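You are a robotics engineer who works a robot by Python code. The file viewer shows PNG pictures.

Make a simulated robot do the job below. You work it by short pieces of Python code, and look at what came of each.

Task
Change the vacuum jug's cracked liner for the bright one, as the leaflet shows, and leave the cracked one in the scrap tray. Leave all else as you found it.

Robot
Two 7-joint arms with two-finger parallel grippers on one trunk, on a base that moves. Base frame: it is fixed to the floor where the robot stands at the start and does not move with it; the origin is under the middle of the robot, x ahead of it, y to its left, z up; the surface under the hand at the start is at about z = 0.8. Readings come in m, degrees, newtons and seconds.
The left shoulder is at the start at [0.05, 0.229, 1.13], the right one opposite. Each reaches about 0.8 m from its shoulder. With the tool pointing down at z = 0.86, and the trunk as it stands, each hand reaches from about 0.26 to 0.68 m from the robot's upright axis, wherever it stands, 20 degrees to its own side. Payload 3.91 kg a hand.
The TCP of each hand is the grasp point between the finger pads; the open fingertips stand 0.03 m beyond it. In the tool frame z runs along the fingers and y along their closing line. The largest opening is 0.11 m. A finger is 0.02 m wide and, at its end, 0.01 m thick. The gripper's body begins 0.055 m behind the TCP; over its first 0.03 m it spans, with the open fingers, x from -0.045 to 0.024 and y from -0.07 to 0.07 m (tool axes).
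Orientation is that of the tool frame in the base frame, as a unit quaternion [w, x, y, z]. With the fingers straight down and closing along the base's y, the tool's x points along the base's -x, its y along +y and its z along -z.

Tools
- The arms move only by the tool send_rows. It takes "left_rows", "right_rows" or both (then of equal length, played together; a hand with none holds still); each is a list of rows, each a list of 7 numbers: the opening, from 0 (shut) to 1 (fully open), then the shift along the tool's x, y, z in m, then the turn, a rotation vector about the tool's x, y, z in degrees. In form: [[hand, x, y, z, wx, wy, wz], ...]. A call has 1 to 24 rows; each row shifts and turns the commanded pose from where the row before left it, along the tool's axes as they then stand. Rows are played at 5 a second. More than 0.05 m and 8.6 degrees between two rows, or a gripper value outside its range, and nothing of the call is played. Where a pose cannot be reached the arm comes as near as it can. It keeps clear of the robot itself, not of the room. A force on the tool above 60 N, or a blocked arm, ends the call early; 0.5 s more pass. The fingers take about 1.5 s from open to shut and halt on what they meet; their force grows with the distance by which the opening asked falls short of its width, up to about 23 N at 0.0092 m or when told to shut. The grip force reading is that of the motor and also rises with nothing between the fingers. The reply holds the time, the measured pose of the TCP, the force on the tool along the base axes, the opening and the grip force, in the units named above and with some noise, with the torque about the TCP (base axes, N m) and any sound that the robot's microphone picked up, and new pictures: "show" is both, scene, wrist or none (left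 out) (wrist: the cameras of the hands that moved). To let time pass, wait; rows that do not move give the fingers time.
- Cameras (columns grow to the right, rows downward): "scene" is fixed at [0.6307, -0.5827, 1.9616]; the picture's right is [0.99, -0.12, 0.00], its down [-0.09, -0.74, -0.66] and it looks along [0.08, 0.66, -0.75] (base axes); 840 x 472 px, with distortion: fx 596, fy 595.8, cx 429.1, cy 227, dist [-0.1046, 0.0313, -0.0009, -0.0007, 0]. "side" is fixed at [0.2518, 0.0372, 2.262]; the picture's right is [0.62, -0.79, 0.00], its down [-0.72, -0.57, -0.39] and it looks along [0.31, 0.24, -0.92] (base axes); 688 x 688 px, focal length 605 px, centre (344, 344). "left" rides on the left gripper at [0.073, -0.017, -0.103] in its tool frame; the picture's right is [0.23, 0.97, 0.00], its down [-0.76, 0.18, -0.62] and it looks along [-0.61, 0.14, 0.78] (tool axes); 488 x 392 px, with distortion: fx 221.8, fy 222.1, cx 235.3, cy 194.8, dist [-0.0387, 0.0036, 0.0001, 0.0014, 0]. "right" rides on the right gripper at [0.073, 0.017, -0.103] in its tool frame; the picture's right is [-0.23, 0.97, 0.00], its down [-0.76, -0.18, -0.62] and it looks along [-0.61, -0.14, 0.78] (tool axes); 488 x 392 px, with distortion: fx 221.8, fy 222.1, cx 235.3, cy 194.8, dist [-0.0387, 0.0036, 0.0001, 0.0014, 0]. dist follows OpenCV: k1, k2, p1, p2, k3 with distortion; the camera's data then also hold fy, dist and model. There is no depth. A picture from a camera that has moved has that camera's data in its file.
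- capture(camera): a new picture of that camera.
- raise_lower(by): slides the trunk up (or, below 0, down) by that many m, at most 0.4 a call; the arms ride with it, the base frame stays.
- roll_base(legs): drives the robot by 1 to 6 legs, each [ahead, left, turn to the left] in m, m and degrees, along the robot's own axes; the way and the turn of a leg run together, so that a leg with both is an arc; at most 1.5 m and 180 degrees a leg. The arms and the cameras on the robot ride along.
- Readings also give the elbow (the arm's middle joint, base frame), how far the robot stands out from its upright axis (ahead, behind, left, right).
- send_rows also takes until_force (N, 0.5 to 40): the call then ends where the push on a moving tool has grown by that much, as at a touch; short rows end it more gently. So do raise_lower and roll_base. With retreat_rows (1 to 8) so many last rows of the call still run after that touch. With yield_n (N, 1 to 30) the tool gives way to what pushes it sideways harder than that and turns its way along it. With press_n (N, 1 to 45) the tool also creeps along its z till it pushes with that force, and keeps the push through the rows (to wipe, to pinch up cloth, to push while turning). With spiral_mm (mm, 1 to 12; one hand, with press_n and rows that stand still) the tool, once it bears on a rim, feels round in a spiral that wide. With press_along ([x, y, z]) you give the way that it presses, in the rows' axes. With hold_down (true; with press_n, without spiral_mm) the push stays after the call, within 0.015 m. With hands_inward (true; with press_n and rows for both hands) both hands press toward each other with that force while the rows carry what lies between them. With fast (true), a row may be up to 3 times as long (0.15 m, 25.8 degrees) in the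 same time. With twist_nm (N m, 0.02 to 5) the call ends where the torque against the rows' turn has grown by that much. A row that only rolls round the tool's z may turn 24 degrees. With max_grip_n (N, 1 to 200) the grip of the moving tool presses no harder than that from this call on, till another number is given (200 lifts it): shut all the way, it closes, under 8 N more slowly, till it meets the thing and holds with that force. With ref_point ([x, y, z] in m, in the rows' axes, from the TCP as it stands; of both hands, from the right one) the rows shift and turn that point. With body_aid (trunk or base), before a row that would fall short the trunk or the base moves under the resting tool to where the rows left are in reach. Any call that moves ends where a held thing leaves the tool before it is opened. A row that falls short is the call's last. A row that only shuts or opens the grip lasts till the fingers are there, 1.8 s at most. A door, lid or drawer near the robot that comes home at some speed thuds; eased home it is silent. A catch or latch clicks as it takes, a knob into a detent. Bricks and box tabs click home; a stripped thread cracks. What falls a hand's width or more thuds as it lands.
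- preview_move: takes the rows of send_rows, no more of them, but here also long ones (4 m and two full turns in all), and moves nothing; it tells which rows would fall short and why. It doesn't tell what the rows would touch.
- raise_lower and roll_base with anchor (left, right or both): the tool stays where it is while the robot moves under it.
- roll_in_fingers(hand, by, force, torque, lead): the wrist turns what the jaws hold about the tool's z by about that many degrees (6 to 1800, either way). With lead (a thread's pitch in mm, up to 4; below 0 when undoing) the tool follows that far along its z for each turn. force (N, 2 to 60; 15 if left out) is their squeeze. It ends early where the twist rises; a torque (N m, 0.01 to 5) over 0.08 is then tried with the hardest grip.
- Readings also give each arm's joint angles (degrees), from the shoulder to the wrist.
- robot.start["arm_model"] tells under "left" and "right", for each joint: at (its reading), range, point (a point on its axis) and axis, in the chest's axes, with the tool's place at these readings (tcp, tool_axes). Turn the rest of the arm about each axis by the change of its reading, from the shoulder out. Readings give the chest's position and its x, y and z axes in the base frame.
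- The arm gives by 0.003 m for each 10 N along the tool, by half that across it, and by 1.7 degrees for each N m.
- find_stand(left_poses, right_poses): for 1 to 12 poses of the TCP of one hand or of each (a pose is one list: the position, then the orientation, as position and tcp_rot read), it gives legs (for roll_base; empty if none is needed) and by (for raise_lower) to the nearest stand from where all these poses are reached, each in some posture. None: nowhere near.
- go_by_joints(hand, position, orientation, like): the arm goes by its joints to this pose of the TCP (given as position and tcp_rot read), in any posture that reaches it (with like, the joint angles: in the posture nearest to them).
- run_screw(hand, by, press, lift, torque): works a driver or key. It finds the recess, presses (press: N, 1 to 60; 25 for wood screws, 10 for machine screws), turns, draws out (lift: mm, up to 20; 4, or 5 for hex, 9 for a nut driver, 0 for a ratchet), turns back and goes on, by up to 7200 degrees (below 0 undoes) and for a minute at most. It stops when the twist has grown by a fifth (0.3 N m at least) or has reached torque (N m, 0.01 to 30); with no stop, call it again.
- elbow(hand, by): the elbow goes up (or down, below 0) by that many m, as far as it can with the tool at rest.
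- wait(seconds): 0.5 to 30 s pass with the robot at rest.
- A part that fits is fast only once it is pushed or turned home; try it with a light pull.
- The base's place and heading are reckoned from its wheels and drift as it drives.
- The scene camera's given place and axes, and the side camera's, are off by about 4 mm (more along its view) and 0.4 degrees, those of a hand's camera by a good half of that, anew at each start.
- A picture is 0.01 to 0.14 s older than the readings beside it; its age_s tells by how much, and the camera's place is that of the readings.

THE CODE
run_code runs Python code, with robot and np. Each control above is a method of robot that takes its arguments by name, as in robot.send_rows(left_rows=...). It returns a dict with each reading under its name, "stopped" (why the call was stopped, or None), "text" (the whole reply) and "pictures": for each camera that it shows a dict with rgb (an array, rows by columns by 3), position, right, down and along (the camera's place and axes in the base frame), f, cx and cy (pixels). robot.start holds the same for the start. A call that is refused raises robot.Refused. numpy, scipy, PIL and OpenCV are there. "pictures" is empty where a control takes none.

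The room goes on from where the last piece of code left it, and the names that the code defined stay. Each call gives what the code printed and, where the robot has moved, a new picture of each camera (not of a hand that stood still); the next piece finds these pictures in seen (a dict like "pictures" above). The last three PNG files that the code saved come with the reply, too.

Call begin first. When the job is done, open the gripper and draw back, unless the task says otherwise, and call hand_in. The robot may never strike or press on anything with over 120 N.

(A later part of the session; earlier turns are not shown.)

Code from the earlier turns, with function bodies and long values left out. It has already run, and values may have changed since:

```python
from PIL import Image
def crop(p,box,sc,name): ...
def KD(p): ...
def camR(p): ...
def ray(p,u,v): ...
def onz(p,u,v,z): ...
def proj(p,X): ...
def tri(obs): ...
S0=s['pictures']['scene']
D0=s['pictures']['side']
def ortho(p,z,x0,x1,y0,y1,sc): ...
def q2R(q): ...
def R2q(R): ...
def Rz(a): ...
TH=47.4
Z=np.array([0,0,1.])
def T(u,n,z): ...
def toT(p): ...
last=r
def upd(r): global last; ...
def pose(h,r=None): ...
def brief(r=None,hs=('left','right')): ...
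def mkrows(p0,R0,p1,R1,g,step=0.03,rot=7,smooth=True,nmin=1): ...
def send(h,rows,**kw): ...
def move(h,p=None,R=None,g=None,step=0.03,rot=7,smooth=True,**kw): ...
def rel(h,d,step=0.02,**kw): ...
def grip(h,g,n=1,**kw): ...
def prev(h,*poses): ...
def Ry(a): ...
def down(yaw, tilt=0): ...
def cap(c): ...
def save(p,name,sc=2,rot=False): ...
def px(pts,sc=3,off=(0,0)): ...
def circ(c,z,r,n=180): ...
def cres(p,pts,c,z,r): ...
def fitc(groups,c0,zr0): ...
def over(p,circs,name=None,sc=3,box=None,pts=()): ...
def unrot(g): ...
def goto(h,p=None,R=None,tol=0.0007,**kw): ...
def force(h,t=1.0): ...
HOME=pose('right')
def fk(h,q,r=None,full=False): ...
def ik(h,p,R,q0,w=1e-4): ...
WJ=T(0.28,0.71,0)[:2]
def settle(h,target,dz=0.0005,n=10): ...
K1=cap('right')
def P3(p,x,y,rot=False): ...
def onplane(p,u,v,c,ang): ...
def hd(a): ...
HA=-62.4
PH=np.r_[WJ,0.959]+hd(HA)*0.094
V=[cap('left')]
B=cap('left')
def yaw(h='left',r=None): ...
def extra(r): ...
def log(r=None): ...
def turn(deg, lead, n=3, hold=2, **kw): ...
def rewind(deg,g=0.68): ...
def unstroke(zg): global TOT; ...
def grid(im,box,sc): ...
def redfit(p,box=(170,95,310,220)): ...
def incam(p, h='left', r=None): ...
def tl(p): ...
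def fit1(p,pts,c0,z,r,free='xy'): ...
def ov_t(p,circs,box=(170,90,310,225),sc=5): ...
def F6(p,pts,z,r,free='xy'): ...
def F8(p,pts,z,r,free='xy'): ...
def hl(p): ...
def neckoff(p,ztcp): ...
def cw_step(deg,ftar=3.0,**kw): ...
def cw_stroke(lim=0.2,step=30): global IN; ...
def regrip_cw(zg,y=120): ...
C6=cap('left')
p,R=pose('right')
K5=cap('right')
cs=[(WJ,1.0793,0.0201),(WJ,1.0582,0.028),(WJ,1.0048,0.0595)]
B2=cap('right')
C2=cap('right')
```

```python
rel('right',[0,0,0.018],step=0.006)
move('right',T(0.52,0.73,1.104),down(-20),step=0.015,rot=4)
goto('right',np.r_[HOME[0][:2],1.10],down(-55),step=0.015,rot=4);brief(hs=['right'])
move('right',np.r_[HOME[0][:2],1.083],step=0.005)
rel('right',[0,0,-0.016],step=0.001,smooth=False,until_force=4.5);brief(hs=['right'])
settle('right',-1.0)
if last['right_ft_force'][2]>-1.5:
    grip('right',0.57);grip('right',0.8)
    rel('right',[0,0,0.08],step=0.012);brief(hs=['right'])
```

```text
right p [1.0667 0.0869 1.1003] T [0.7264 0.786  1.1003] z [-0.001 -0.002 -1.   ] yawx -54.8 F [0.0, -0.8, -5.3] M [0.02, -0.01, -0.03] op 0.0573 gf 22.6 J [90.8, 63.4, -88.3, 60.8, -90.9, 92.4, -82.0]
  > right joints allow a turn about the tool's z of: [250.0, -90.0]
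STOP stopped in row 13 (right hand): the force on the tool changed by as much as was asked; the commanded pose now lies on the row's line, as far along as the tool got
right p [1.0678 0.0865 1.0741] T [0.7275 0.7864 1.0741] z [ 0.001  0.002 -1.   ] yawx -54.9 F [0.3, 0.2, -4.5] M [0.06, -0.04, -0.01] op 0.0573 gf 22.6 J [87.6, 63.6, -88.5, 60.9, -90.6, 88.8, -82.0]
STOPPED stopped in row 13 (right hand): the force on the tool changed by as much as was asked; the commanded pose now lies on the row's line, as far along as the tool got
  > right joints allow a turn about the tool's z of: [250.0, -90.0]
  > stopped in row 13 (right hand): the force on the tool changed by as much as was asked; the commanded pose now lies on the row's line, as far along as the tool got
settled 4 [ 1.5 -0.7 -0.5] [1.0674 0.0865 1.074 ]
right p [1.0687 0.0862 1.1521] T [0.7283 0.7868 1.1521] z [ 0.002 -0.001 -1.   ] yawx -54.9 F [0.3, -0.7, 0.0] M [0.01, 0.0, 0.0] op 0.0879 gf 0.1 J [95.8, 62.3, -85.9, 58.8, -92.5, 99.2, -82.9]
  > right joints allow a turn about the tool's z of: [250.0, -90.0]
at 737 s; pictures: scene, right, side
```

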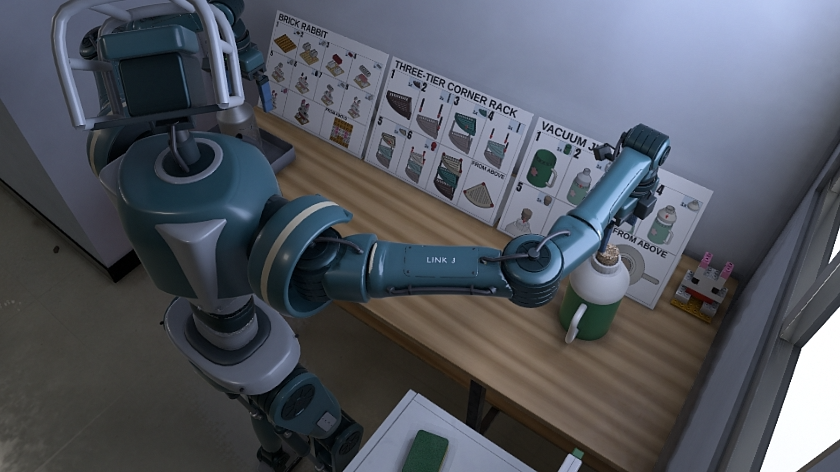

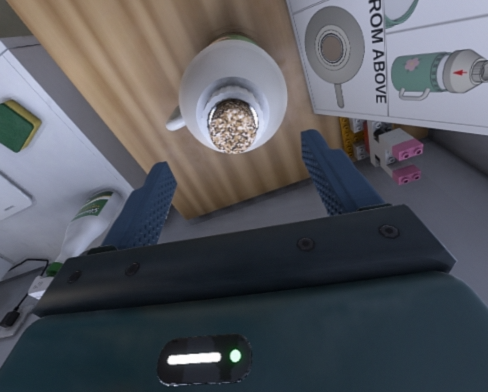

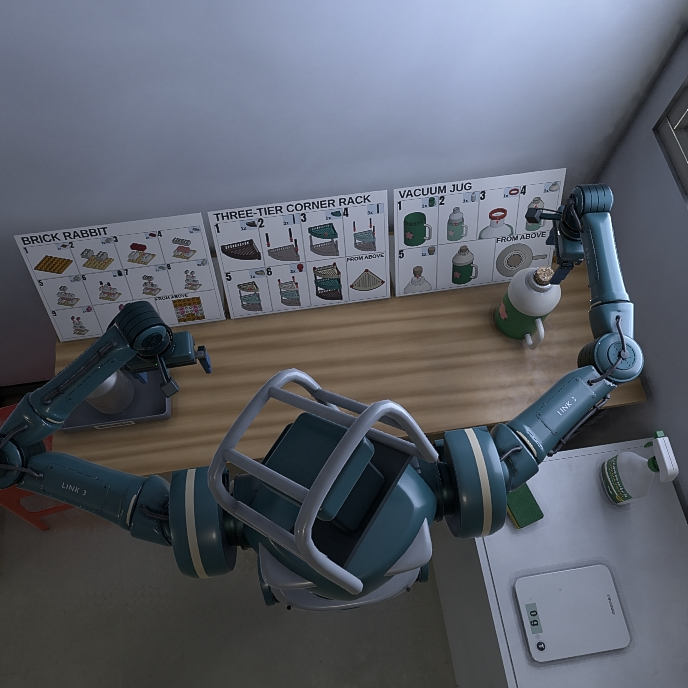

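```python
rel('right',[0,0,0.05])
move('right',T(0.45,0.64,1.23),down(10),g=1)
r=upd(robot.roll_base(legs=[[-0.15,0,0]]));print(r['stopped'],extra(r));brief()
upd(robot.wait(seconds=2))
SE=cap('scene');DE=cap('side')
Image.fromarray(np.vstack([np.hstack([S0['rgb'][225:355,540:750],SE['rgb'][225:355,540:750]]),np.hstack([S0['rgb'][80:210,170:380],SE['rgb'][80:210,170:380]])])).resize((1680,1040),Image.LANCZOS).save('a.png')
Image.fromarray(np.vstack([D0['rgb'][160:560],DE['rgb'][160:560]])).resize((1238,1440),Image.LANCZOS).save('b.png')
```

```text
None []
left p [0.2709 0.4179 1.2103] T [-0.0835  0.491   1.2103] z [ 0.001 -0.002 -1.   ] yawx 47.5 F [-0.2, -0.7, -0.2] M [0.03, -0.03, 0.05] op 0.1099 gf 0.1 J [100.0, 67.7, -73.5, 125.0, 108.6, -108.4, 62.6]
right p [0.6613 0.0582 1.229 ] T [0.4474 0.4905 1.229 ] z [-0.005  0.006 -1.   ] yawx 9.9 F [-0.2, -0.3, 0.7] M [-0.02, -0.02, 0.03] op 0.1098 gf 0.1 J [104.1, 63.7, -75.8, 120.6, -69.8, 109.1, -82.9]
at 744 s; pictures: scene, right, left, side, a.png, b.png
```

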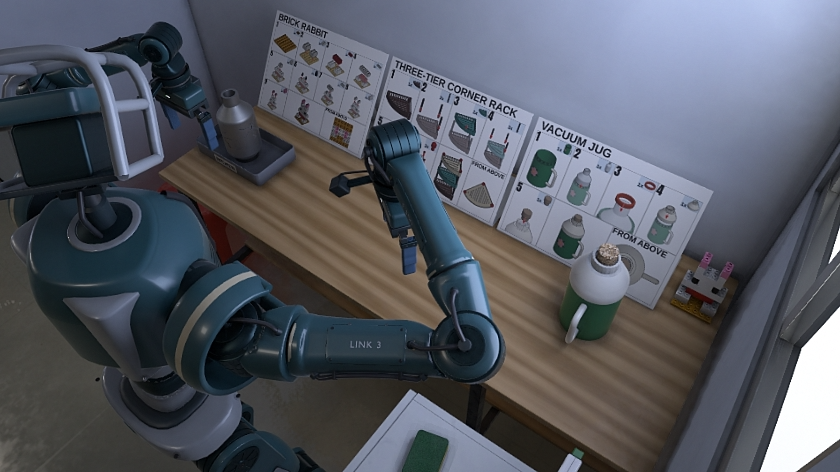

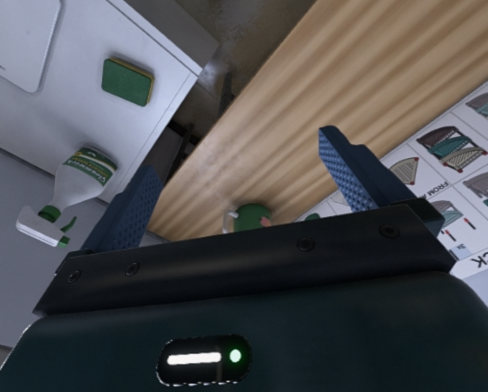

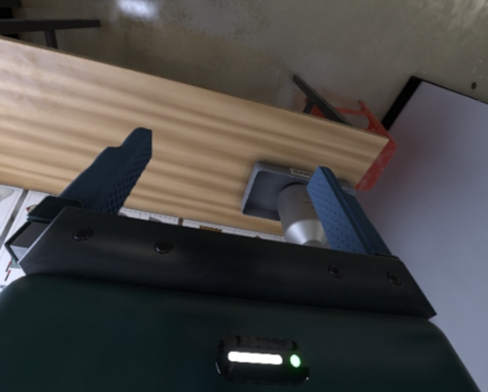

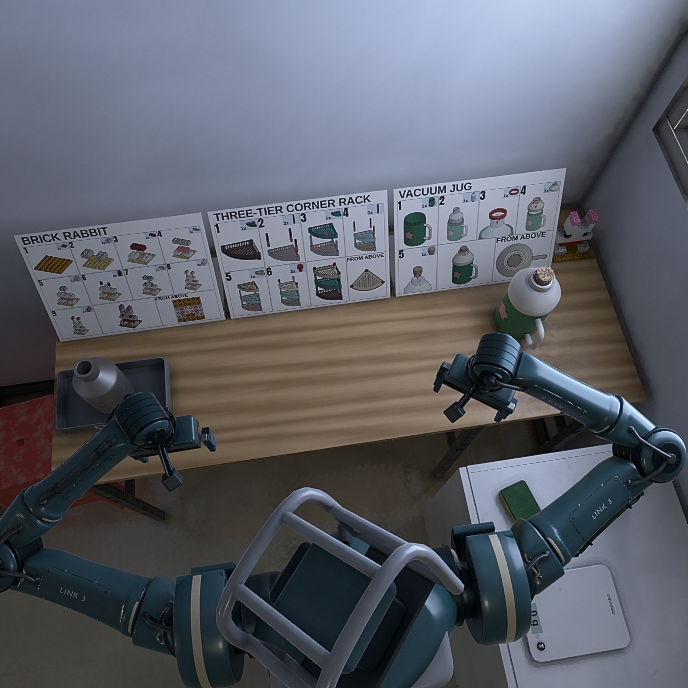

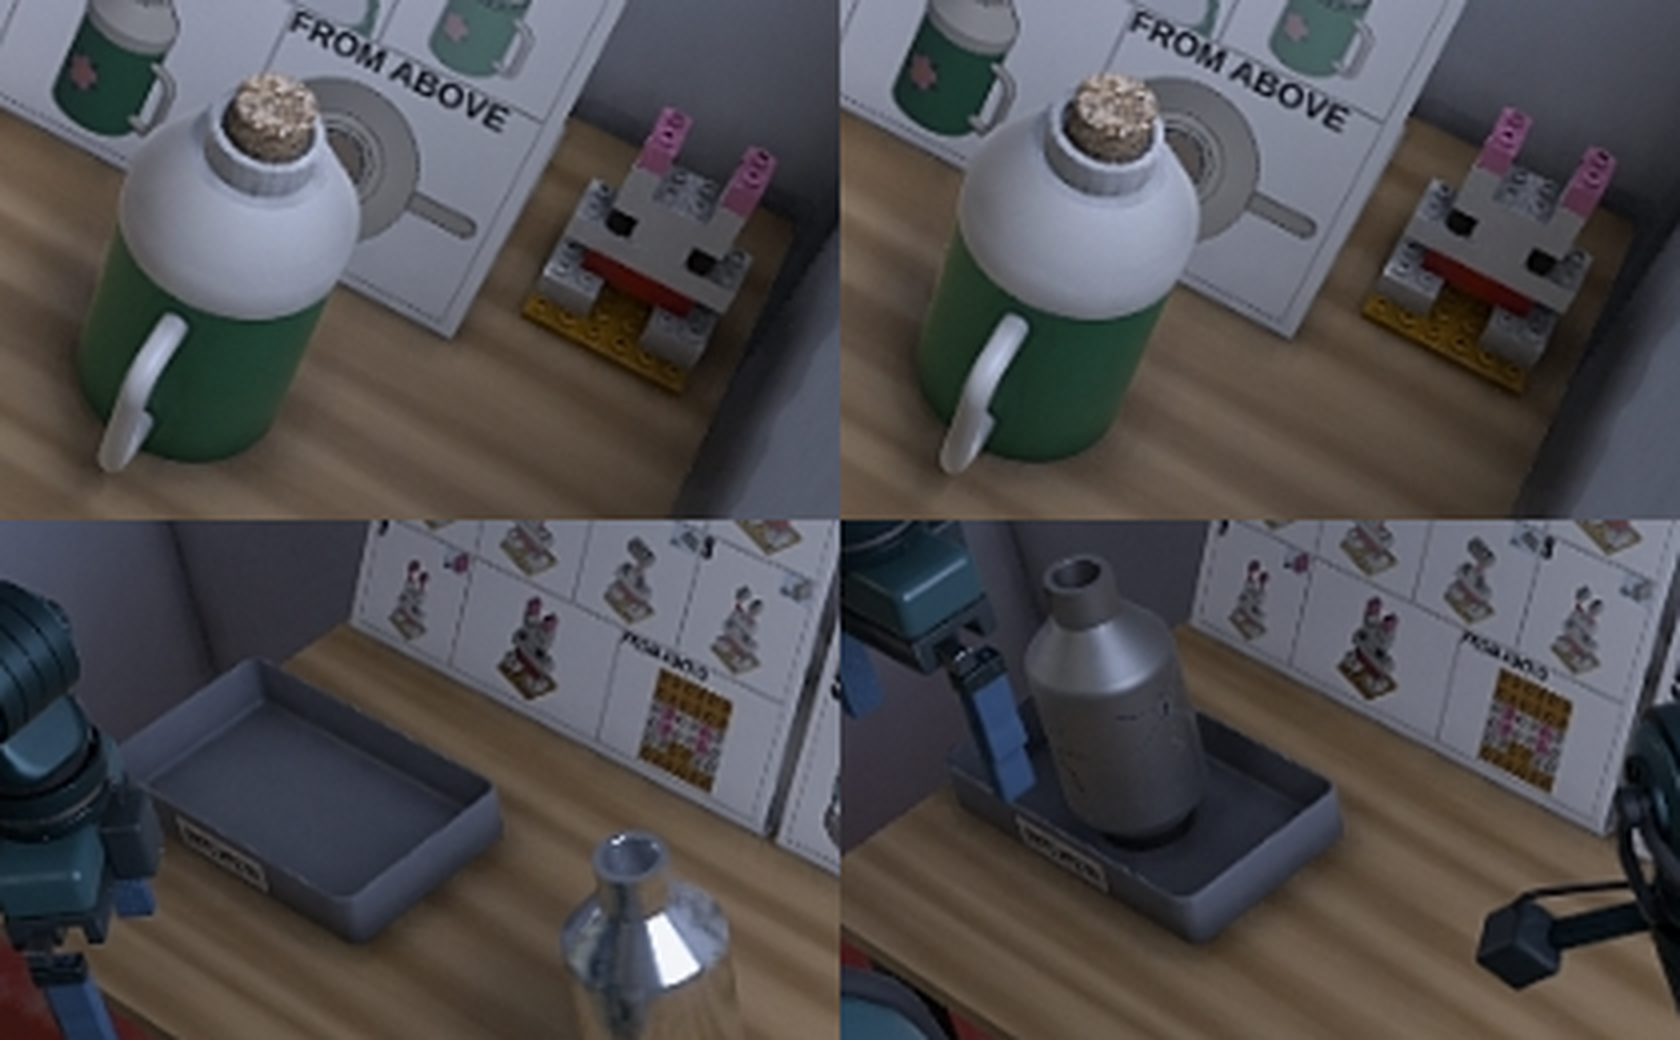

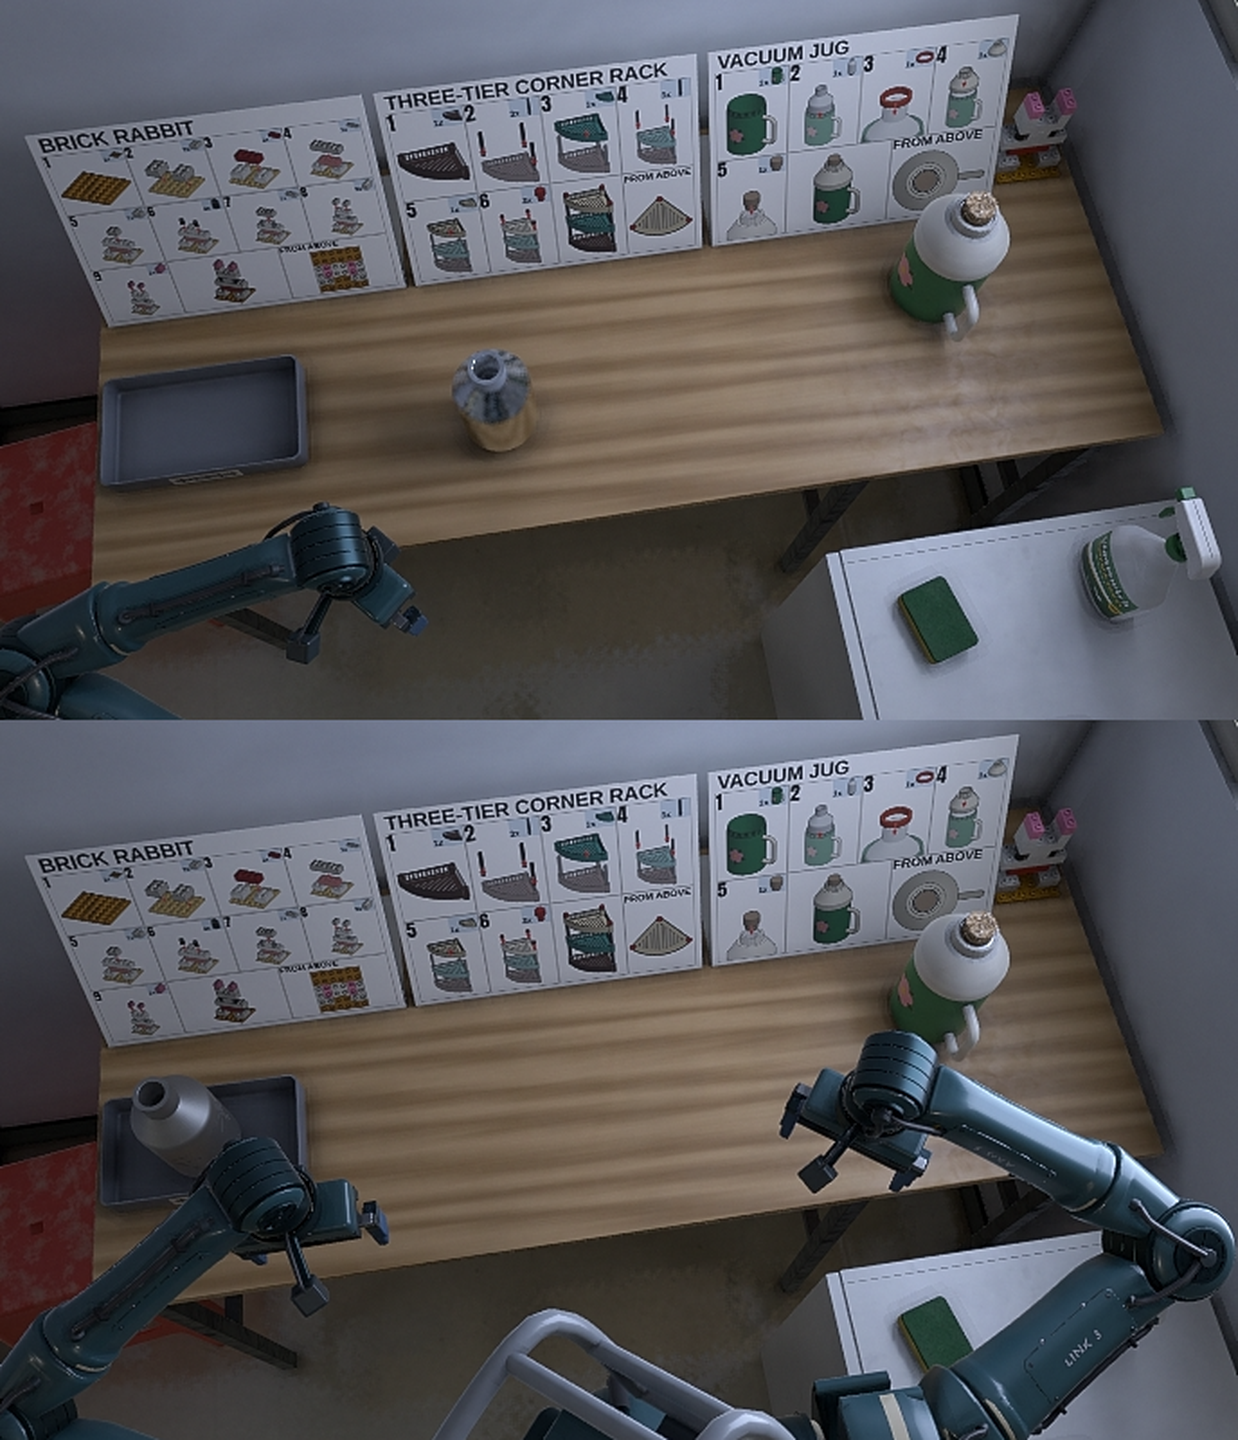

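Request:
hand_in()

```text
Handed in.
```

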